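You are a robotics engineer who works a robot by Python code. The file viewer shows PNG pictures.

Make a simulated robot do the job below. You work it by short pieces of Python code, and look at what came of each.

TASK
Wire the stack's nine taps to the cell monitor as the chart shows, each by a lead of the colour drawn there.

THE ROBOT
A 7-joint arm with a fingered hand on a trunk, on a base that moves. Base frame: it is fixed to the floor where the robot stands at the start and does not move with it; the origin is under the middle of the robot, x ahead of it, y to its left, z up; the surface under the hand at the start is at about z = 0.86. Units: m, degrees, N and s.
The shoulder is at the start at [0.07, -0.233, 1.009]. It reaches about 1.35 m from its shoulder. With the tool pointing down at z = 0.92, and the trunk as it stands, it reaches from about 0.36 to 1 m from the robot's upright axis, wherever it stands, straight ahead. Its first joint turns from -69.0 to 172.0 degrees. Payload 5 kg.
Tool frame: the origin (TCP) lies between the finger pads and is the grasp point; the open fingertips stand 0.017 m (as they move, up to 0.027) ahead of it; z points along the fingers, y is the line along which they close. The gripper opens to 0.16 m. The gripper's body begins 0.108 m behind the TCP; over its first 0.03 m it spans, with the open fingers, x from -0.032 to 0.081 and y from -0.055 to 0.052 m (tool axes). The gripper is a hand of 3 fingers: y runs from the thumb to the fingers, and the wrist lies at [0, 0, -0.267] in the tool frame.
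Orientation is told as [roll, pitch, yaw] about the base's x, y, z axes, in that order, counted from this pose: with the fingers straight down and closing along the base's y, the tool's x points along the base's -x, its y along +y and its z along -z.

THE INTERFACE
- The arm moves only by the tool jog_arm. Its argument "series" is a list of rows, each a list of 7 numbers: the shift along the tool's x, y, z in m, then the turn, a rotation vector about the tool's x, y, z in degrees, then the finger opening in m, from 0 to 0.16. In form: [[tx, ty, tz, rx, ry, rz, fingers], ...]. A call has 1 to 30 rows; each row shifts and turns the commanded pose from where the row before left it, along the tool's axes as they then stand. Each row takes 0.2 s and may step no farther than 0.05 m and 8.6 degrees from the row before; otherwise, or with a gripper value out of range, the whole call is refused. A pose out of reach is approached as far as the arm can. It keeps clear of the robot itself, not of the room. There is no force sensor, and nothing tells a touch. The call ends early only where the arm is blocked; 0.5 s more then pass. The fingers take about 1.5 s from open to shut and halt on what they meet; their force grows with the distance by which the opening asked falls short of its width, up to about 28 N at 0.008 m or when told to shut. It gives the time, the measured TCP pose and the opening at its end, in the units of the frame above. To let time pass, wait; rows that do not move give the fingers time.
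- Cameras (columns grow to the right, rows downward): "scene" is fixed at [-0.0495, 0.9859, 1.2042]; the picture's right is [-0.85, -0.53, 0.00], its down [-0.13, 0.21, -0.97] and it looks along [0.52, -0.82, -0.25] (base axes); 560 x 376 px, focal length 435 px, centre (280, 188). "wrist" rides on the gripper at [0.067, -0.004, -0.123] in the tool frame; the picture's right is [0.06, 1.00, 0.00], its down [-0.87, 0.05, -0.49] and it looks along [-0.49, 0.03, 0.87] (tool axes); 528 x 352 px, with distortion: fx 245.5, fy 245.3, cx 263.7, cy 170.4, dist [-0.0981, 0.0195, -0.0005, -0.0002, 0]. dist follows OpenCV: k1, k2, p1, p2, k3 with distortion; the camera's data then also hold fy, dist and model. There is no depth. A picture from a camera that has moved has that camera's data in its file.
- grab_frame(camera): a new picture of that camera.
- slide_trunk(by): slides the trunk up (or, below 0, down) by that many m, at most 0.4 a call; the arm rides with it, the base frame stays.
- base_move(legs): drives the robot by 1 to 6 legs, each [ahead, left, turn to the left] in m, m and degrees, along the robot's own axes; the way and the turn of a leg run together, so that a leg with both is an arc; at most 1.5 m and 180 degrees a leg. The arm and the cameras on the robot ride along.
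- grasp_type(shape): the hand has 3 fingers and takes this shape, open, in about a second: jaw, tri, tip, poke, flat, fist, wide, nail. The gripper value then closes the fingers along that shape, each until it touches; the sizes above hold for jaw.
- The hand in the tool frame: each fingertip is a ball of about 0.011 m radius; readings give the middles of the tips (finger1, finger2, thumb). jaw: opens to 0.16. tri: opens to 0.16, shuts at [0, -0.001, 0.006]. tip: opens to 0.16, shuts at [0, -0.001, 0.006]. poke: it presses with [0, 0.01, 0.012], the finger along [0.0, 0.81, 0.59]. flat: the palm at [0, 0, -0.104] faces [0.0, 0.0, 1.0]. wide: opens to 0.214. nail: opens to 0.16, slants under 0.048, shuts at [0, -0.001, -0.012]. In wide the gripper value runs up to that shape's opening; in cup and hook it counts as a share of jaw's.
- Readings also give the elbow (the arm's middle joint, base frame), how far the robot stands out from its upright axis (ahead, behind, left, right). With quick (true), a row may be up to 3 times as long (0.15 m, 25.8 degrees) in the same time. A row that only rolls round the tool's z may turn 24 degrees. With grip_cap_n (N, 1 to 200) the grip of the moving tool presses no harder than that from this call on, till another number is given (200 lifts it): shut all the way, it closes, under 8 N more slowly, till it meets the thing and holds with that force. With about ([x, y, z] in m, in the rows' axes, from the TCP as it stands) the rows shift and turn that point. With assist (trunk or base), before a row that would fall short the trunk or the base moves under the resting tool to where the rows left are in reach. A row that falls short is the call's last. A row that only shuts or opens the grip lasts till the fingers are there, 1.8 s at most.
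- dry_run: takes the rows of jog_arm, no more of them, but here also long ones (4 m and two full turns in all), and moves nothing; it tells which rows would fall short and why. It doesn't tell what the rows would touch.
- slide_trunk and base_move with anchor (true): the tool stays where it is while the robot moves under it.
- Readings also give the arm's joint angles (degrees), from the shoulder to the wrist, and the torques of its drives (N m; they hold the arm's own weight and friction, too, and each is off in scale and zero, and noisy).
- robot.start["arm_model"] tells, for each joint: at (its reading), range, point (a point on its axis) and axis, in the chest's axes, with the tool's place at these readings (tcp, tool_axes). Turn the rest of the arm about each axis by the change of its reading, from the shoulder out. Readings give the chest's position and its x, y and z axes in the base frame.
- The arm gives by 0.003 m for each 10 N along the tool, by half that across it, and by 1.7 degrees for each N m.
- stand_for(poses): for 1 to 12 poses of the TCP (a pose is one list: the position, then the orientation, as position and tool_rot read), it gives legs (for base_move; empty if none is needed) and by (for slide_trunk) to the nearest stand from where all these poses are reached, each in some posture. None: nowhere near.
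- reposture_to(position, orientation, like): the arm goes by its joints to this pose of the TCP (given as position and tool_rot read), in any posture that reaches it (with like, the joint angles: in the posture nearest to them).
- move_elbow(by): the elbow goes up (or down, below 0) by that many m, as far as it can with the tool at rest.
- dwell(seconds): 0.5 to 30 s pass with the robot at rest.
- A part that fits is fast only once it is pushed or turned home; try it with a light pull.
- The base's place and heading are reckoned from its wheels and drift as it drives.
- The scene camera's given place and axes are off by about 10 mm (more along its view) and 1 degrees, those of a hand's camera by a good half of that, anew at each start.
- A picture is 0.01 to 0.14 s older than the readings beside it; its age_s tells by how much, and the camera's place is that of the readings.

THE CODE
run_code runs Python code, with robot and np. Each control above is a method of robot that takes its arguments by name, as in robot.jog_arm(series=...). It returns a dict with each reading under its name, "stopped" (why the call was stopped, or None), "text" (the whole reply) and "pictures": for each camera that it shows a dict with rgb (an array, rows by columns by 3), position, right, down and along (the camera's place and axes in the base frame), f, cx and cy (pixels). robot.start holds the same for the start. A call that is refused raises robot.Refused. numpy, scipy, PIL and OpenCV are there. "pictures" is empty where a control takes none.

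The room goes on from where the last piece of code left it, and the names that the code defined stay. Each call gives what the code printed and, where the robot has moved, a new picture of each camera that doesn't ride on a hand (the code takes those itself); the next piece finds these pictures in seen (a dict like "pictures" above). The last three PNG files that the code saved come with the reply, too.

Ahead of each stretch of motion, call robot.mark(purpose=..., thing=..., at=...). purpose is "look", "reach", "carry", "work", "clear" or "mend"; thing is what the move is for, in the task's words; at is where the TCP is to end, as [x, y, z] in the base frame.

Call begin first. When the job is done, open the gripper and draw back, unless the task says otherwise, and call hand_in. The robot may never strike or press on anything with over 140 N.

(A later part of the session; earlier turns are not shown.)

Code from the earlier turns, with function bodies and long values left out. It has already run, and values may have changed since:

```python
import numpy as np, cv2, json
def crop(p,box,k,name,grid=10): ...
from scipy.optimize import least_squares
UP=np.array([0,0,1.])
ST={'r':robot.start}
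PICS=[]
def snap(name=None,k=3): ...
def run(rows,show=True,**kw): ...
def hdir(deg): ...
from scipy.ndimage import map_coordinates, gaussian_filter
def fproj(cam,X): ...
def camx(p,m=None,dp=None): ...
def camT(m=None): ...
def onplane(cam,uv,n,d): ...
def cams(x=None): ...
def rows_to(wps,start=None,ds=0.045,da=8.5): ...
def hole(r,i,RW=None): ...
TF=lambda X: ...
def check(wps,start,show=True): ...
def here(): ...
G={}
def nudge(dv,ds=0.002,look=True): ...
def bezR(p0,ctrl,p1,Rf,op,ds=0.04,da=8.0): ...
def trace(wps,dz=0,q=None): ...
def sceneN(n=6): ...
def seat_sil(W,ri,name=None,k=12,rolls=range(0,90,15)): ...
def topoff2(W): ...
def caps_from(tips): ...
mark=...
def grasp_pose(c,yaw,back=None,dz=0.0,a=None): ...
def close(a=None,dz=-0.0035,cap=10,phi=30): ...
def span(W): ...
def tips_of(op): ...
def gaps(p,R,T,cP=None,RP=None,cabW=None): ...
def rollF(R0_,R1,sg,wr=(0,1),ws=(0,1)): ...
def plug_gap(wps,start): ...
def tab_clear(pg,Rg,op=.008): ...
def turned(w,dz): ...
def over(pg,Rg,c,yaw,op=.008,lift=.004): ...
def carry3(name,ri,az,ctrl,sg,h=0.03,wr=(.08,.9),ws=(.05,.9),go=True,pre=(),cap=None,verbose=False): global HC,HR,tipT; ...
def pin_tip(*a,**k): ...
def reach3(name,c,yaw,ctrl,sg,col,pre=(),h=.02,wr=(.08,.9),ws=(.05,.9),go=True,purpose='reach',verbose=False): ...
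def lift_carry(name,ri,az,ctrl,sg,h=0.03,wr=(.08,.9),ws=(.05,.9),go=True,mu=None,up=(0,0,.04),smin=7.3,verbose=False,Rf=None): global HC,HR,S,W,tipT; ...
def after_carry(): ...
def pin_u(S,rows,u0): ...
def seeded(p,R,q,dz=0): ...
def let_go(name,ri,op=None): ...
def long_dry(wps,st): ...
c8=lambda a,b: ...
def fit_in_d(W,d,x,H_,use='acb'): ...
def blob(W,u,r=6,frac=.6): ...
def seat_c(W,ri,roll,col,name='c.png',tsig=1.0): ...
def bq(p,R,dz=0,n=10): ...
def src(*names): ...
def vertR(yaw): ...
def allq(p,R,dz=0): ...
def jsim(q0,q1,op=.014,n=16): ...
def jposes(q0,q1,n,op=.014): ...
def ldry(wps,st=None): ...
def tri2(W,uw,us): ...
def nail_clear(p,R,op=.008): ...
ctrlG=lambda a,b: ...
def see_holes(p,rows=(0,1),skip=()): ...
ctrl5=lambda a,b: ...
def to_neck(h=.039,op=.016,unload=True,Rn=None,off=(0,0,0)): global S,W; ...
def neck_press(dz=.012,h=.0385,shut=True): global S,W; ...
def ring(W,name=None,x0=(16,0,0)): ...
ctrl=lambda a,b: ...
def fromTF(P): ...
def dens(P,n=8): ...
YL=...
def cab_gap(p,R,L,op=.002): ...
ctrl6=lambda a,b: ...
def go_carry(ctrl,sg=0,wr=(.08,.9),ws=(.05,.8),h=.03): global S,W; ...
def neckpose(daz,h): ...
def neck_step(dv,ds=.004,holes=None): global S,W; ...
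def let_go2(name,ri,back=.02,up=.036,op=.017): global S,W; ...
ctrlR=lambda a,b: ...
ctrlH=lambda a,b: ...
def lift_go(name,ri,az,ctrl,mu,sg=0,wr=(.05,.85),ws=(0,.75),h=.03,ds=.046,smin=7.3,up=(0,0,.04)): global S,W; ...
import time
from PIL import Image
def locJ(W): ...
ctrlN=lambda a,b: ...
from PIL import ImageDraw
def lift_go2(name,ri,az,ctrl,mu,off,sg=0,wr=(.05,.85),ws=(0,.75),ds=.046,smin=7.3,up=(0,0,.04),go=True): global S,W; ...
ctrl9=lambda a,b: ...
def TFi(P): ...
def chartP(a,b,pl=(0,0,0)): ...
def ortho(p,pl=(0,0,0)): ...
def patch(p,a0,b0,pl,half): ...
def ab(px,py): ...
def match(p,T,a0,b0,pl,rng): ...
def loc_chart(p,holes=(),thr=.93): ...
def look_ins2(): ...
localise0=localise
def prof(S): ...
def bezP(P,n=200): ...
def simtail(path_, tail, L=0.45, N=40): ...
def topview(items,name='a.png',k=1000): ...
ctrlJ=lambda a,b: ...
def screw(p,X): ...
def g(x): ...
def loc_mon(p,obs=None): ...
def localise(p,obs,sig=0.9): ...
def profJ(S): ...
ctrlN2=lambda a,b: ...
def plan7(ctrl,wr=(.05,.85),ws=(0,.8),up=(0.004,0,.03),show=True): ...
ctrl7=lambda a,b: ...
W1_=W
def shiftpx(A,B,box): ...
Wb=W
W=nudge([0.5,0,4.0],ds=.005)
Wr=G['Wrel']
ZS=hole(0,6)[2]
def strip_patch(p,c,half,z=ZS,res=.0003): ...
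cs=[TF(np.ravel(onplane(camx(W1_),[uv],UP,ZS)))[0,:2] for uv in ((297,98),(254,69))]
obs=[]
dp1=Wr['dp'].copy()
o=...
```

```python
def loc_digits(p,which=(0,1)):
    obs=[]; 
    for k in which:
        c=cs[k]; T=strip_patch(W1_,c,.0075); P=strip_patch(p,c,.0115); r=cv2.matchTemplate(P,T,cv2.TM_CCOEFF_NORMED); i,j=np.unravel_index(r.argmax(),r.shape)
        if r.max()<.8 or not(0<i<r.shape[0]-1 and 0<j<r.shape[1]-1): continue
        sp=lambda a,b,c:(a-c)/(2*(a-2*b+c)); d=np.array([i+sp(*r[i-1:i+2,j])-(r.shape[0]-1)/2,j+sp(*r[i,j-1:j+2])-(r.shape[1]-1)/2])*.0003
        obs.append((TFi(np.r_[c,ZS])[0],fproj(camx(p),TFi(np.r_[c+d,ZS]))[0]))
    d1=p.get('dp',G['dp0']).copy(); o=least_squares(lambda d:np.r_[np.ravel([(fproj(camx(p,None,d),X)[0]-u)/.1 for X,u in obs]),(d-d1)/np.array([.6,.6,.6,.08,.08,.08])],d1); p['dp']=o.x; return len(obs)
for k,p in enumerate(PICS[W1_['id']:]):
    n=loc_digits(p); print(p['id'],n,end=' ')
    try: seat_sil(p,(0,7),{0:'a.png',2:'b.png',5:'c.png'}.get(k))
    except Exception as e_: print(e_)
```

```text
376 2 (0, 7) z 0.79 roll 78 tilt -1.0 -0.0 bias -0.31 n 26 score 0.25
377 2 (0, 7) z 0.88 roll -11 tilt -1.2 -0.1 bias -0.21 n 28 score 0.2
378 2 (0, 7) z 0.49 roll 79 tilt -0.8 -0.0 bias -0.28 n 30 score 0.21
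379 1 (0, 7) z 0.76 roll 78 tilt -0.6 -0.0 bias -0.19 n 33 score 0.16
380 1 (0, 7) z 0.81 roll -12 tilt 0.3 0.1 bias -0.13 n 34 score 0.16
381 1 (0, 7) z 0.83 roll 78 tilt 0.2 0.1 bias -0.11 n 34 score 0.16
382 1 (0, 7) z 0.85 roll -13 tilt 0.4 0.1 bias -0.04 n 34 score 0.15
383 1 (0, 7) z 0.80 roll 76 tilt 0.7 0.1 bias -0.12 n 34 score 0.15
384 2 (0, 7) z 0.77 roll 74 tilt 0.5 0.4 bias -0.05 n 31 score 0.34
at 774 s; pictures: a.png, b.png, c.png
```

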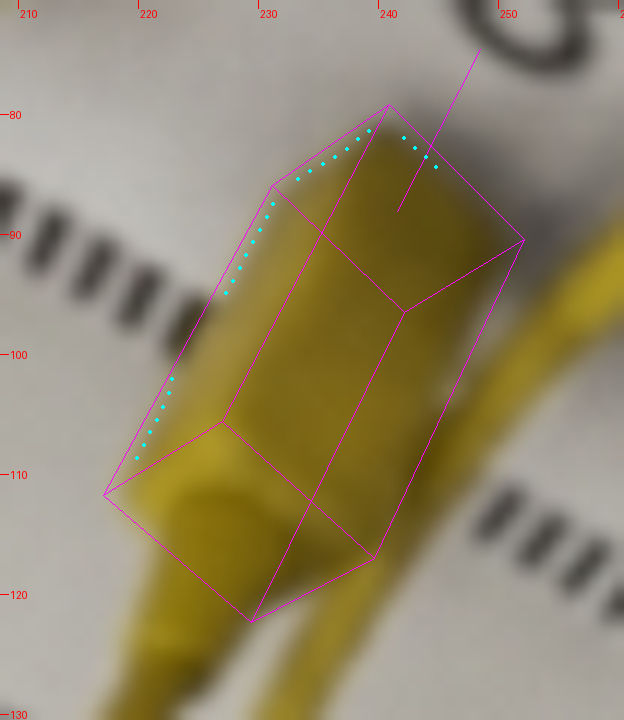

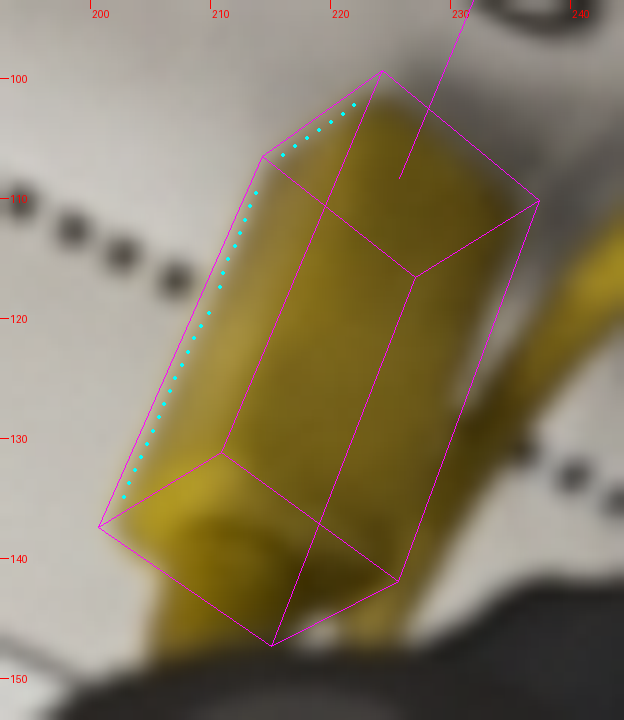

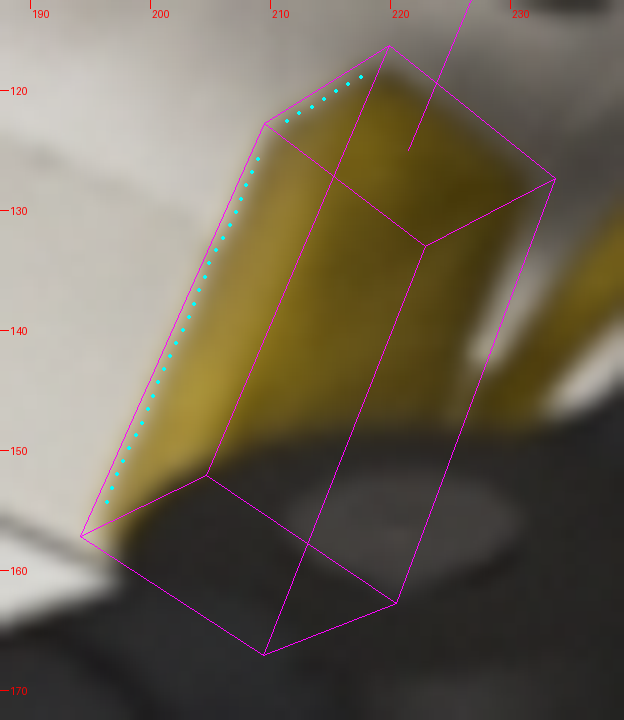

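```python
for i in (266,267,268,269,270,271,272,273,322,323,325,326,327,328,329,330):
    p=PICS[i]; keep=p.get('dp'); 
    try:
        n=loc_digits(p); print(i,n,end=' '); seat_sil(p,(0,7),{272:'a.png',326:'b.png',330:'c.png'}.get(i))
    except Exception as e_: print(e_)
```

```text
266 0 cannot unpack non-iterable NoneType object
267 1 (0, 7) z -6.81 roll -40 tilt 0.8 0.5 bias 0.01 n 23 score 0.25
268 1 cannot unpack non-iterable NoneType object
269 1 cannot unpack non-iterable NoneType object
270 1 cannot unpack non-iterable NoneType object
271 1 cannot unpack non-iterable NoneType object
272 1 (0, 7) z 0.26 roll -10 tilt 0.5 0.4 bias -0.15 n 30 score 0.21
273 1 (0, 7) z 0.15 roll -11 tilt 0.5 0.4 bias -0.20 n 30 score 0.21
322 2 (0, 7) z 0.48 roll 81 tilt -0.2 -0.5 bias 0.13 n 35 score 0.2
323 2 (0, 7) z 0.48 roll 79 tilt 0.4 -1.0 bias -0.03 n 45 score 0.34
325 2 (0, 7) z 0.06 roll 79 tilt 0.3 1.2 bias -0.05 n 43 score 0.29
326 2 (0, 7) z 0.82 roll 78 tilt 0.0 -0.2 bias 0.14 n 36 score 0.29
327 2 (0, 7) z 0.81 roll 78 tilt -0.1 0.1 bias 0.20 n 34 score 0.27
328 2 (0, 7) z 0.58 roll 81 tilt 0.2 -1.7 bias 0.25 n 46 score 0.26
329 2 (0, 7) z 0.22 roll 80 tilt -1.7 0.6 bias 0.06 n 65 score 0.32
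330 2 (0, 7) z 0.19 roll -9 tilt 0.0 -0.5 bias -0.10 n 40 score 0.26
at 774 s; pictures: a.png, b.png, c.png
```

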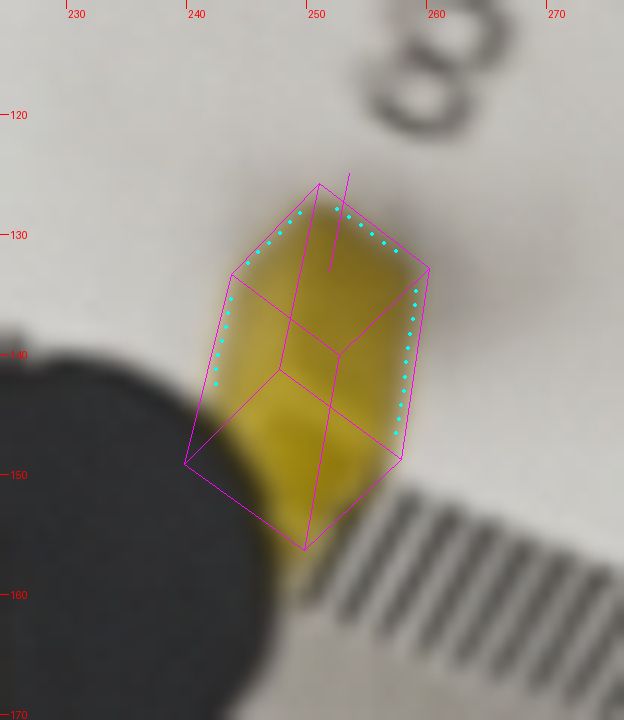

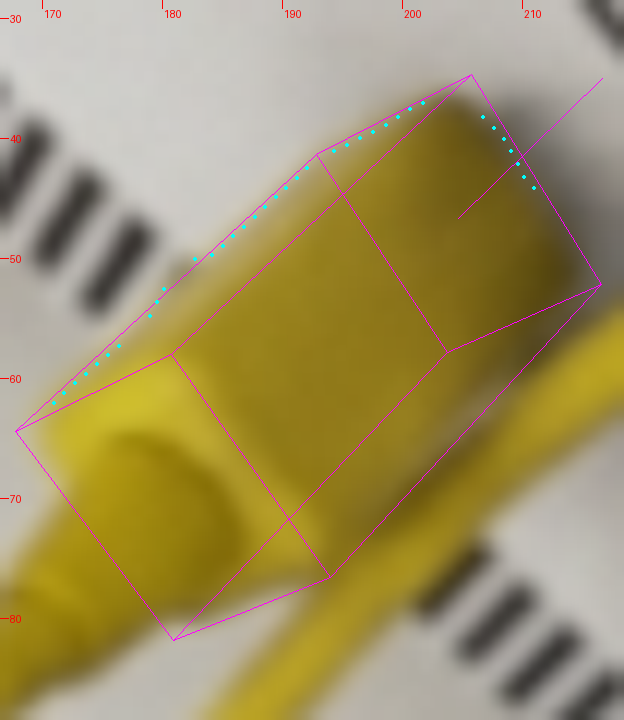

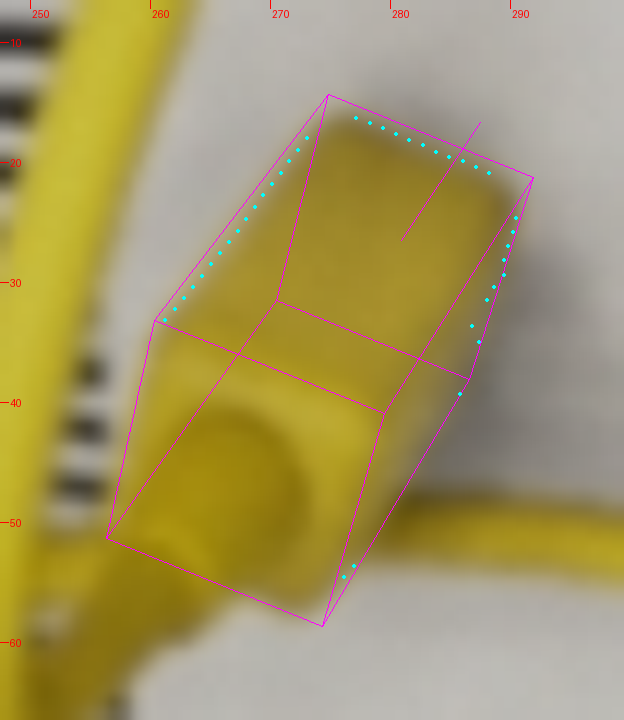

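```python
t,R=here(); zf=-UP; xf=hdir(186.5); Rf=np.c_[xf,np.cross(zf,xf),zf]; pf=np.array([.43,-.075,1.21])
wps=bezR(t,[t+[-.02,0,.09]],pf,rollF(R,Rf,0,(.15,1),(.15,1)),.012,ds=.035,da=8)
wps=[(w[0],w[1],.012 if k<2 else min(.14,.012+.025*(k-1)),w[3]) for k,w in enumerate(wps)]
print(len(wps),ldry(wps)); check(wps,(t,R)); print(plug_gap(wps,(t,R)),[cab_gap(w[0],w[1],YL,w[2])[0] for w in wps]); trace(wps)
cT_=camT(); Cf=(pf+Rf@cT_[0],Rf@cT_[1],cT_[2]); print(fproj(Cf,np.array([hole(0,0),hole(0,8),hole(1,0),hole(1,8)])).round())
```

```text
8 every row is in reach
{'stack': (0.064, 'f1'), 'mon': (0.165, 'f1D'), 'chart': (0.172, 'th'), 'table': (0.165, 'f1')} ik 0.0 [ 110.   48. -108.  130.  -80.    8.   74.]
(0.048, 0) [54, 64, 85, 113, 144, 171, 198, 211]
[ 0.53 -0.14  1.05] [ 62.  66. -78. 127. -58. -38.  12.] el [ 0.16 -0.58  1.4 ] 0.0
[ 0.52 -0.14  1.08] [ 67.  65. -78. 129. -66. -35.  21.] el [ 0.17 -0.57  1.41] 0.0
[ 0.51 -0.13  1.11] [ 73.  62. -79. 130. -76. -28.  34.] el [ 0.2  -0.56  1.43] 0.0
[ 0.49 -0.12  1.13] [ 80.  60. -82. 130. -82. -20.  45.] el [ 0.23 -0.55  1.46] 0.0
[ 0.48 -0.11  1.16] [ 88.  57. -89. 131. -84. -12.  54.] el [ 0.26 -0.53  1.5 ] 0.001
[ 0.46 -0.1   1.18] [ 97.  54. -95. 131. -84.  -4.  63.] el [ 0.28 -0.51  1.55] 0.001
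[ 0.44 -0.08  1.2 ] [ 103.   51. -100.  130.  -84.    4.   70.] el [ 0.3  -0.49  1.6 ] 0.0
[ 0.43 -0.08  1.21] [ 107.   49. -104.  130.  -82.    8.   74.] el [ 0.3  -0.48  1.62] 0.0
[[338. 177.]
 [174. 169.]
 [353.  39.]
 [172.  28.]]
at 774 s; pictures: scene
```

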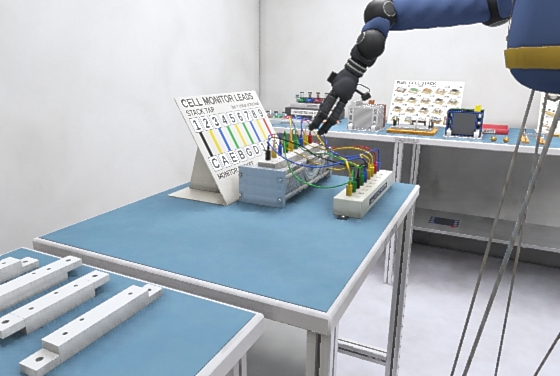

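```python
mark('clear','wired stack and cell monitor',pf); r=run(rows_to(wps,start=(t,R),ds=.0499,da=8.59)); W=snap(); Wfin=W
Image.fromarray(W['rgb']).rotate(180).crop((100,0,430,352)).resize((1155,1232),Image.BICUBIC).save('a.png')
S=sceneN(8); crop(S,(170,88,400,222),6,'b.png')
```

```text
t 776.9 stop None p [0.4346, -0.0748, 1.2114] rot [0.1, 0.0, 6.6] op 0.1398 q [107.3, 48.8, -103.6, 130.1, -82.5, 8.2, 73.5]
at 777 s; pictures: scene, a.png, b.png
```

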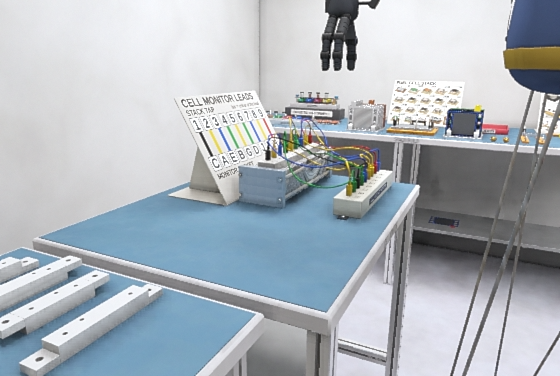

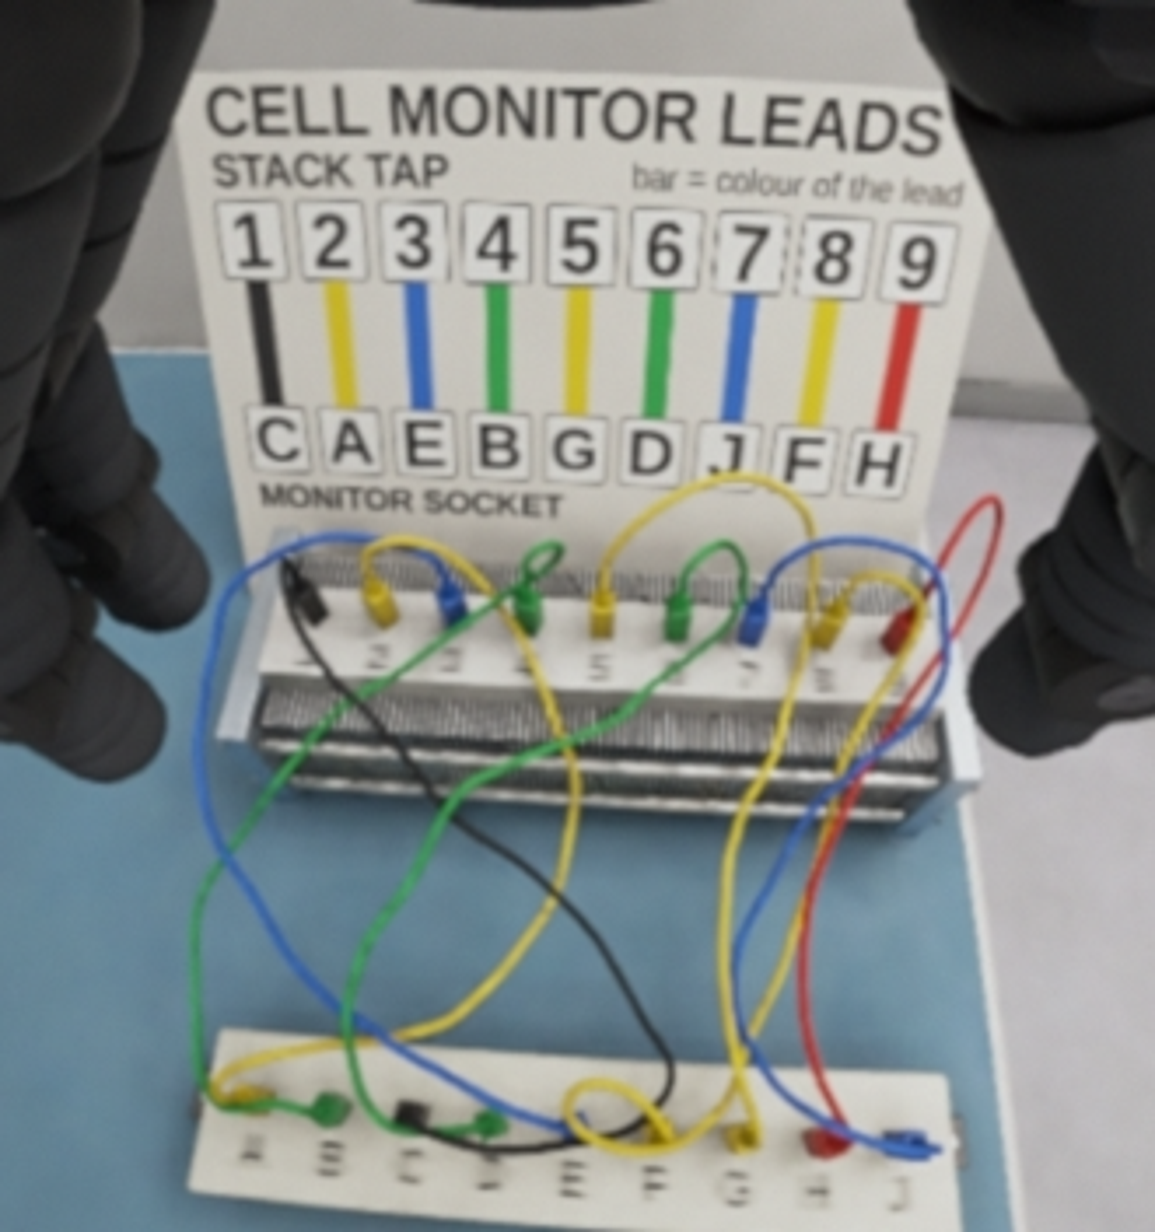

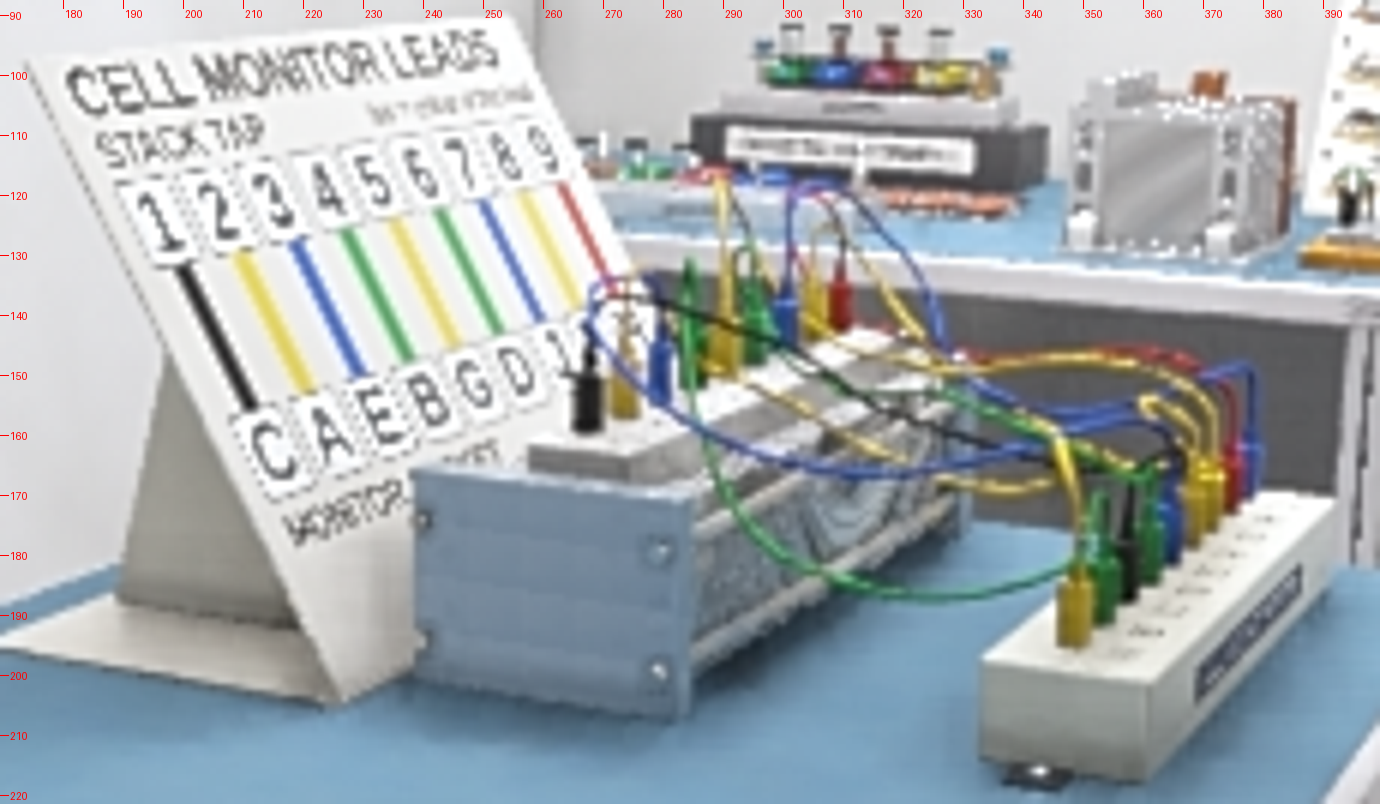

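```python
for nm,box,k,rr in (('a.png',(260,125,318,165),22,0),('b.png',(338,155,386,200),24,1)):
    box=np.array(box); im=crop(S,tuple(box),k,None,grid=10); d=ImageDraw.Draw(im)
    for i in range(9):
        H_=hole(rr,i); v=cams()[0]-H_; v[2]=0; v/=np.linalg.norm(v)
        for h in (0,.027):
            u=(fproj(cams(),H_+v*.005+[0,0,h])[0]+[.4*rr,0]-box[:2]+.5)*k; d.line([(u[0]-14,u[1]),(u[0]+14,u[1])],fill='magenta',width=2)
    im.save(nm)
print(ST['r']['position'],ST['r']['opening'],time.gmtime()[3:5])
```

```text
[0.4346, -0.0748, 1.2114] 0.1398 (10, 4)
at 777 s; pictures: a.png, b.png
```

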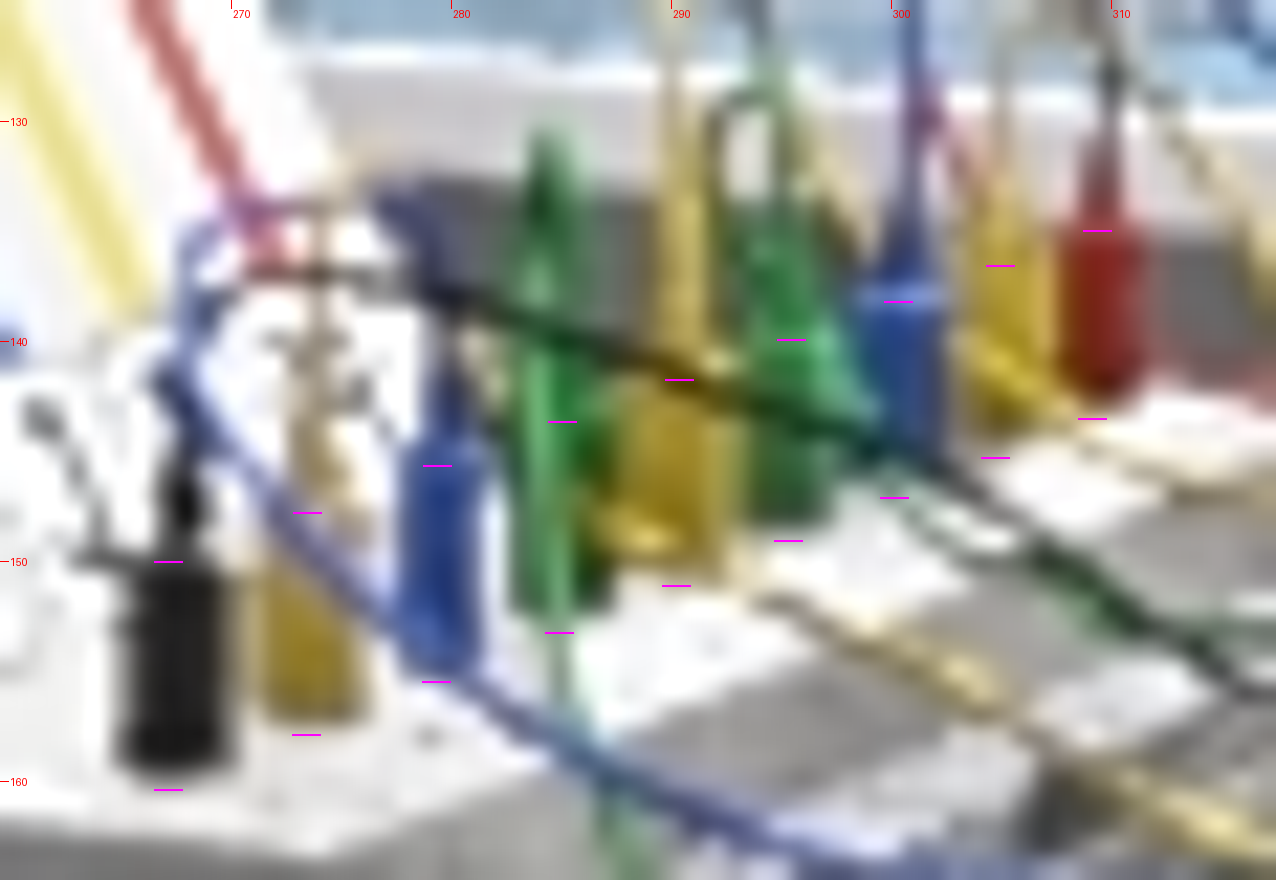

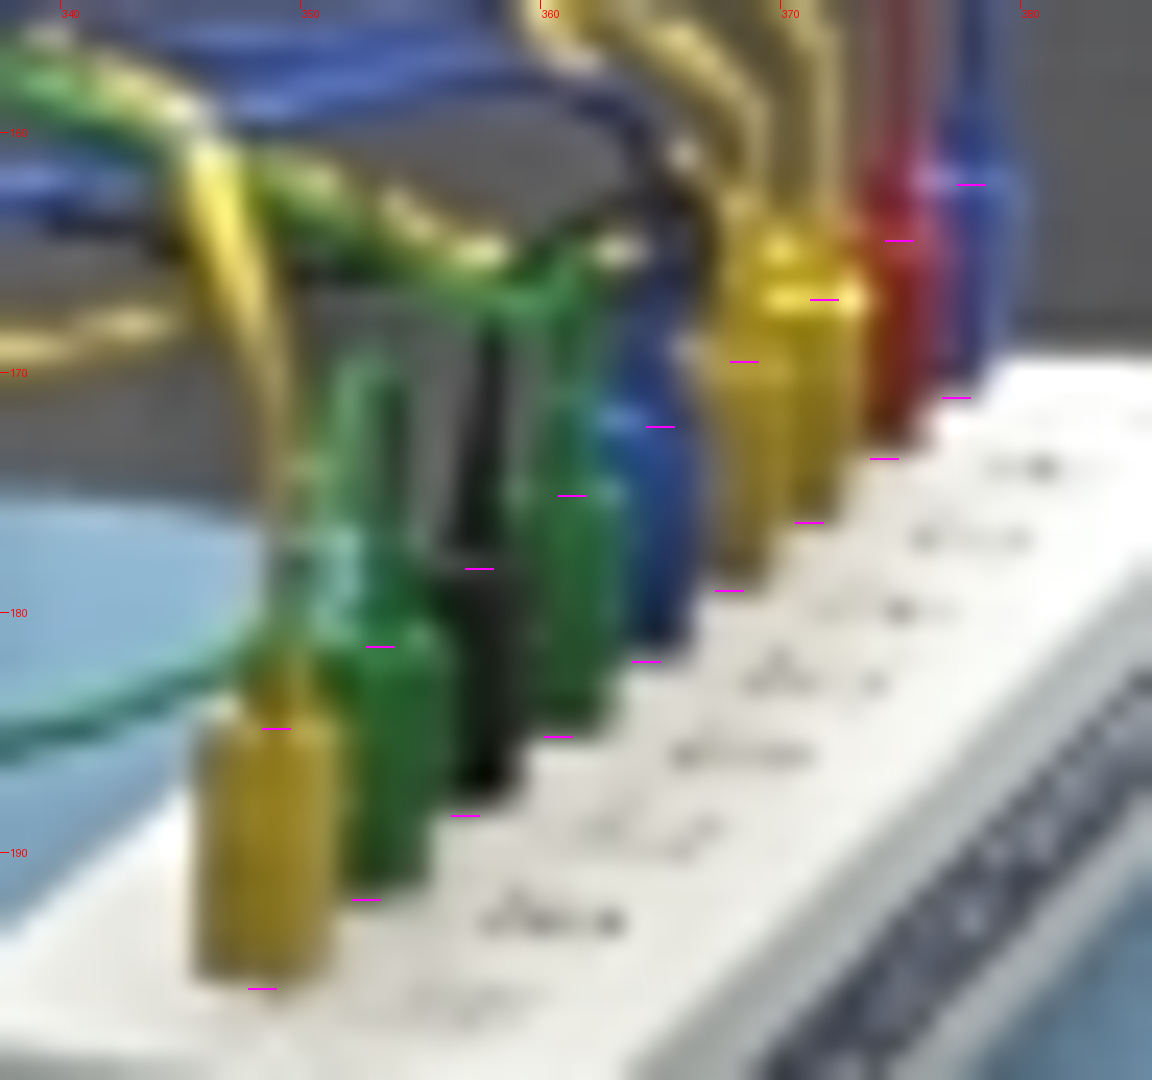

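Request:
hand_in()

```text
Handed in.
```

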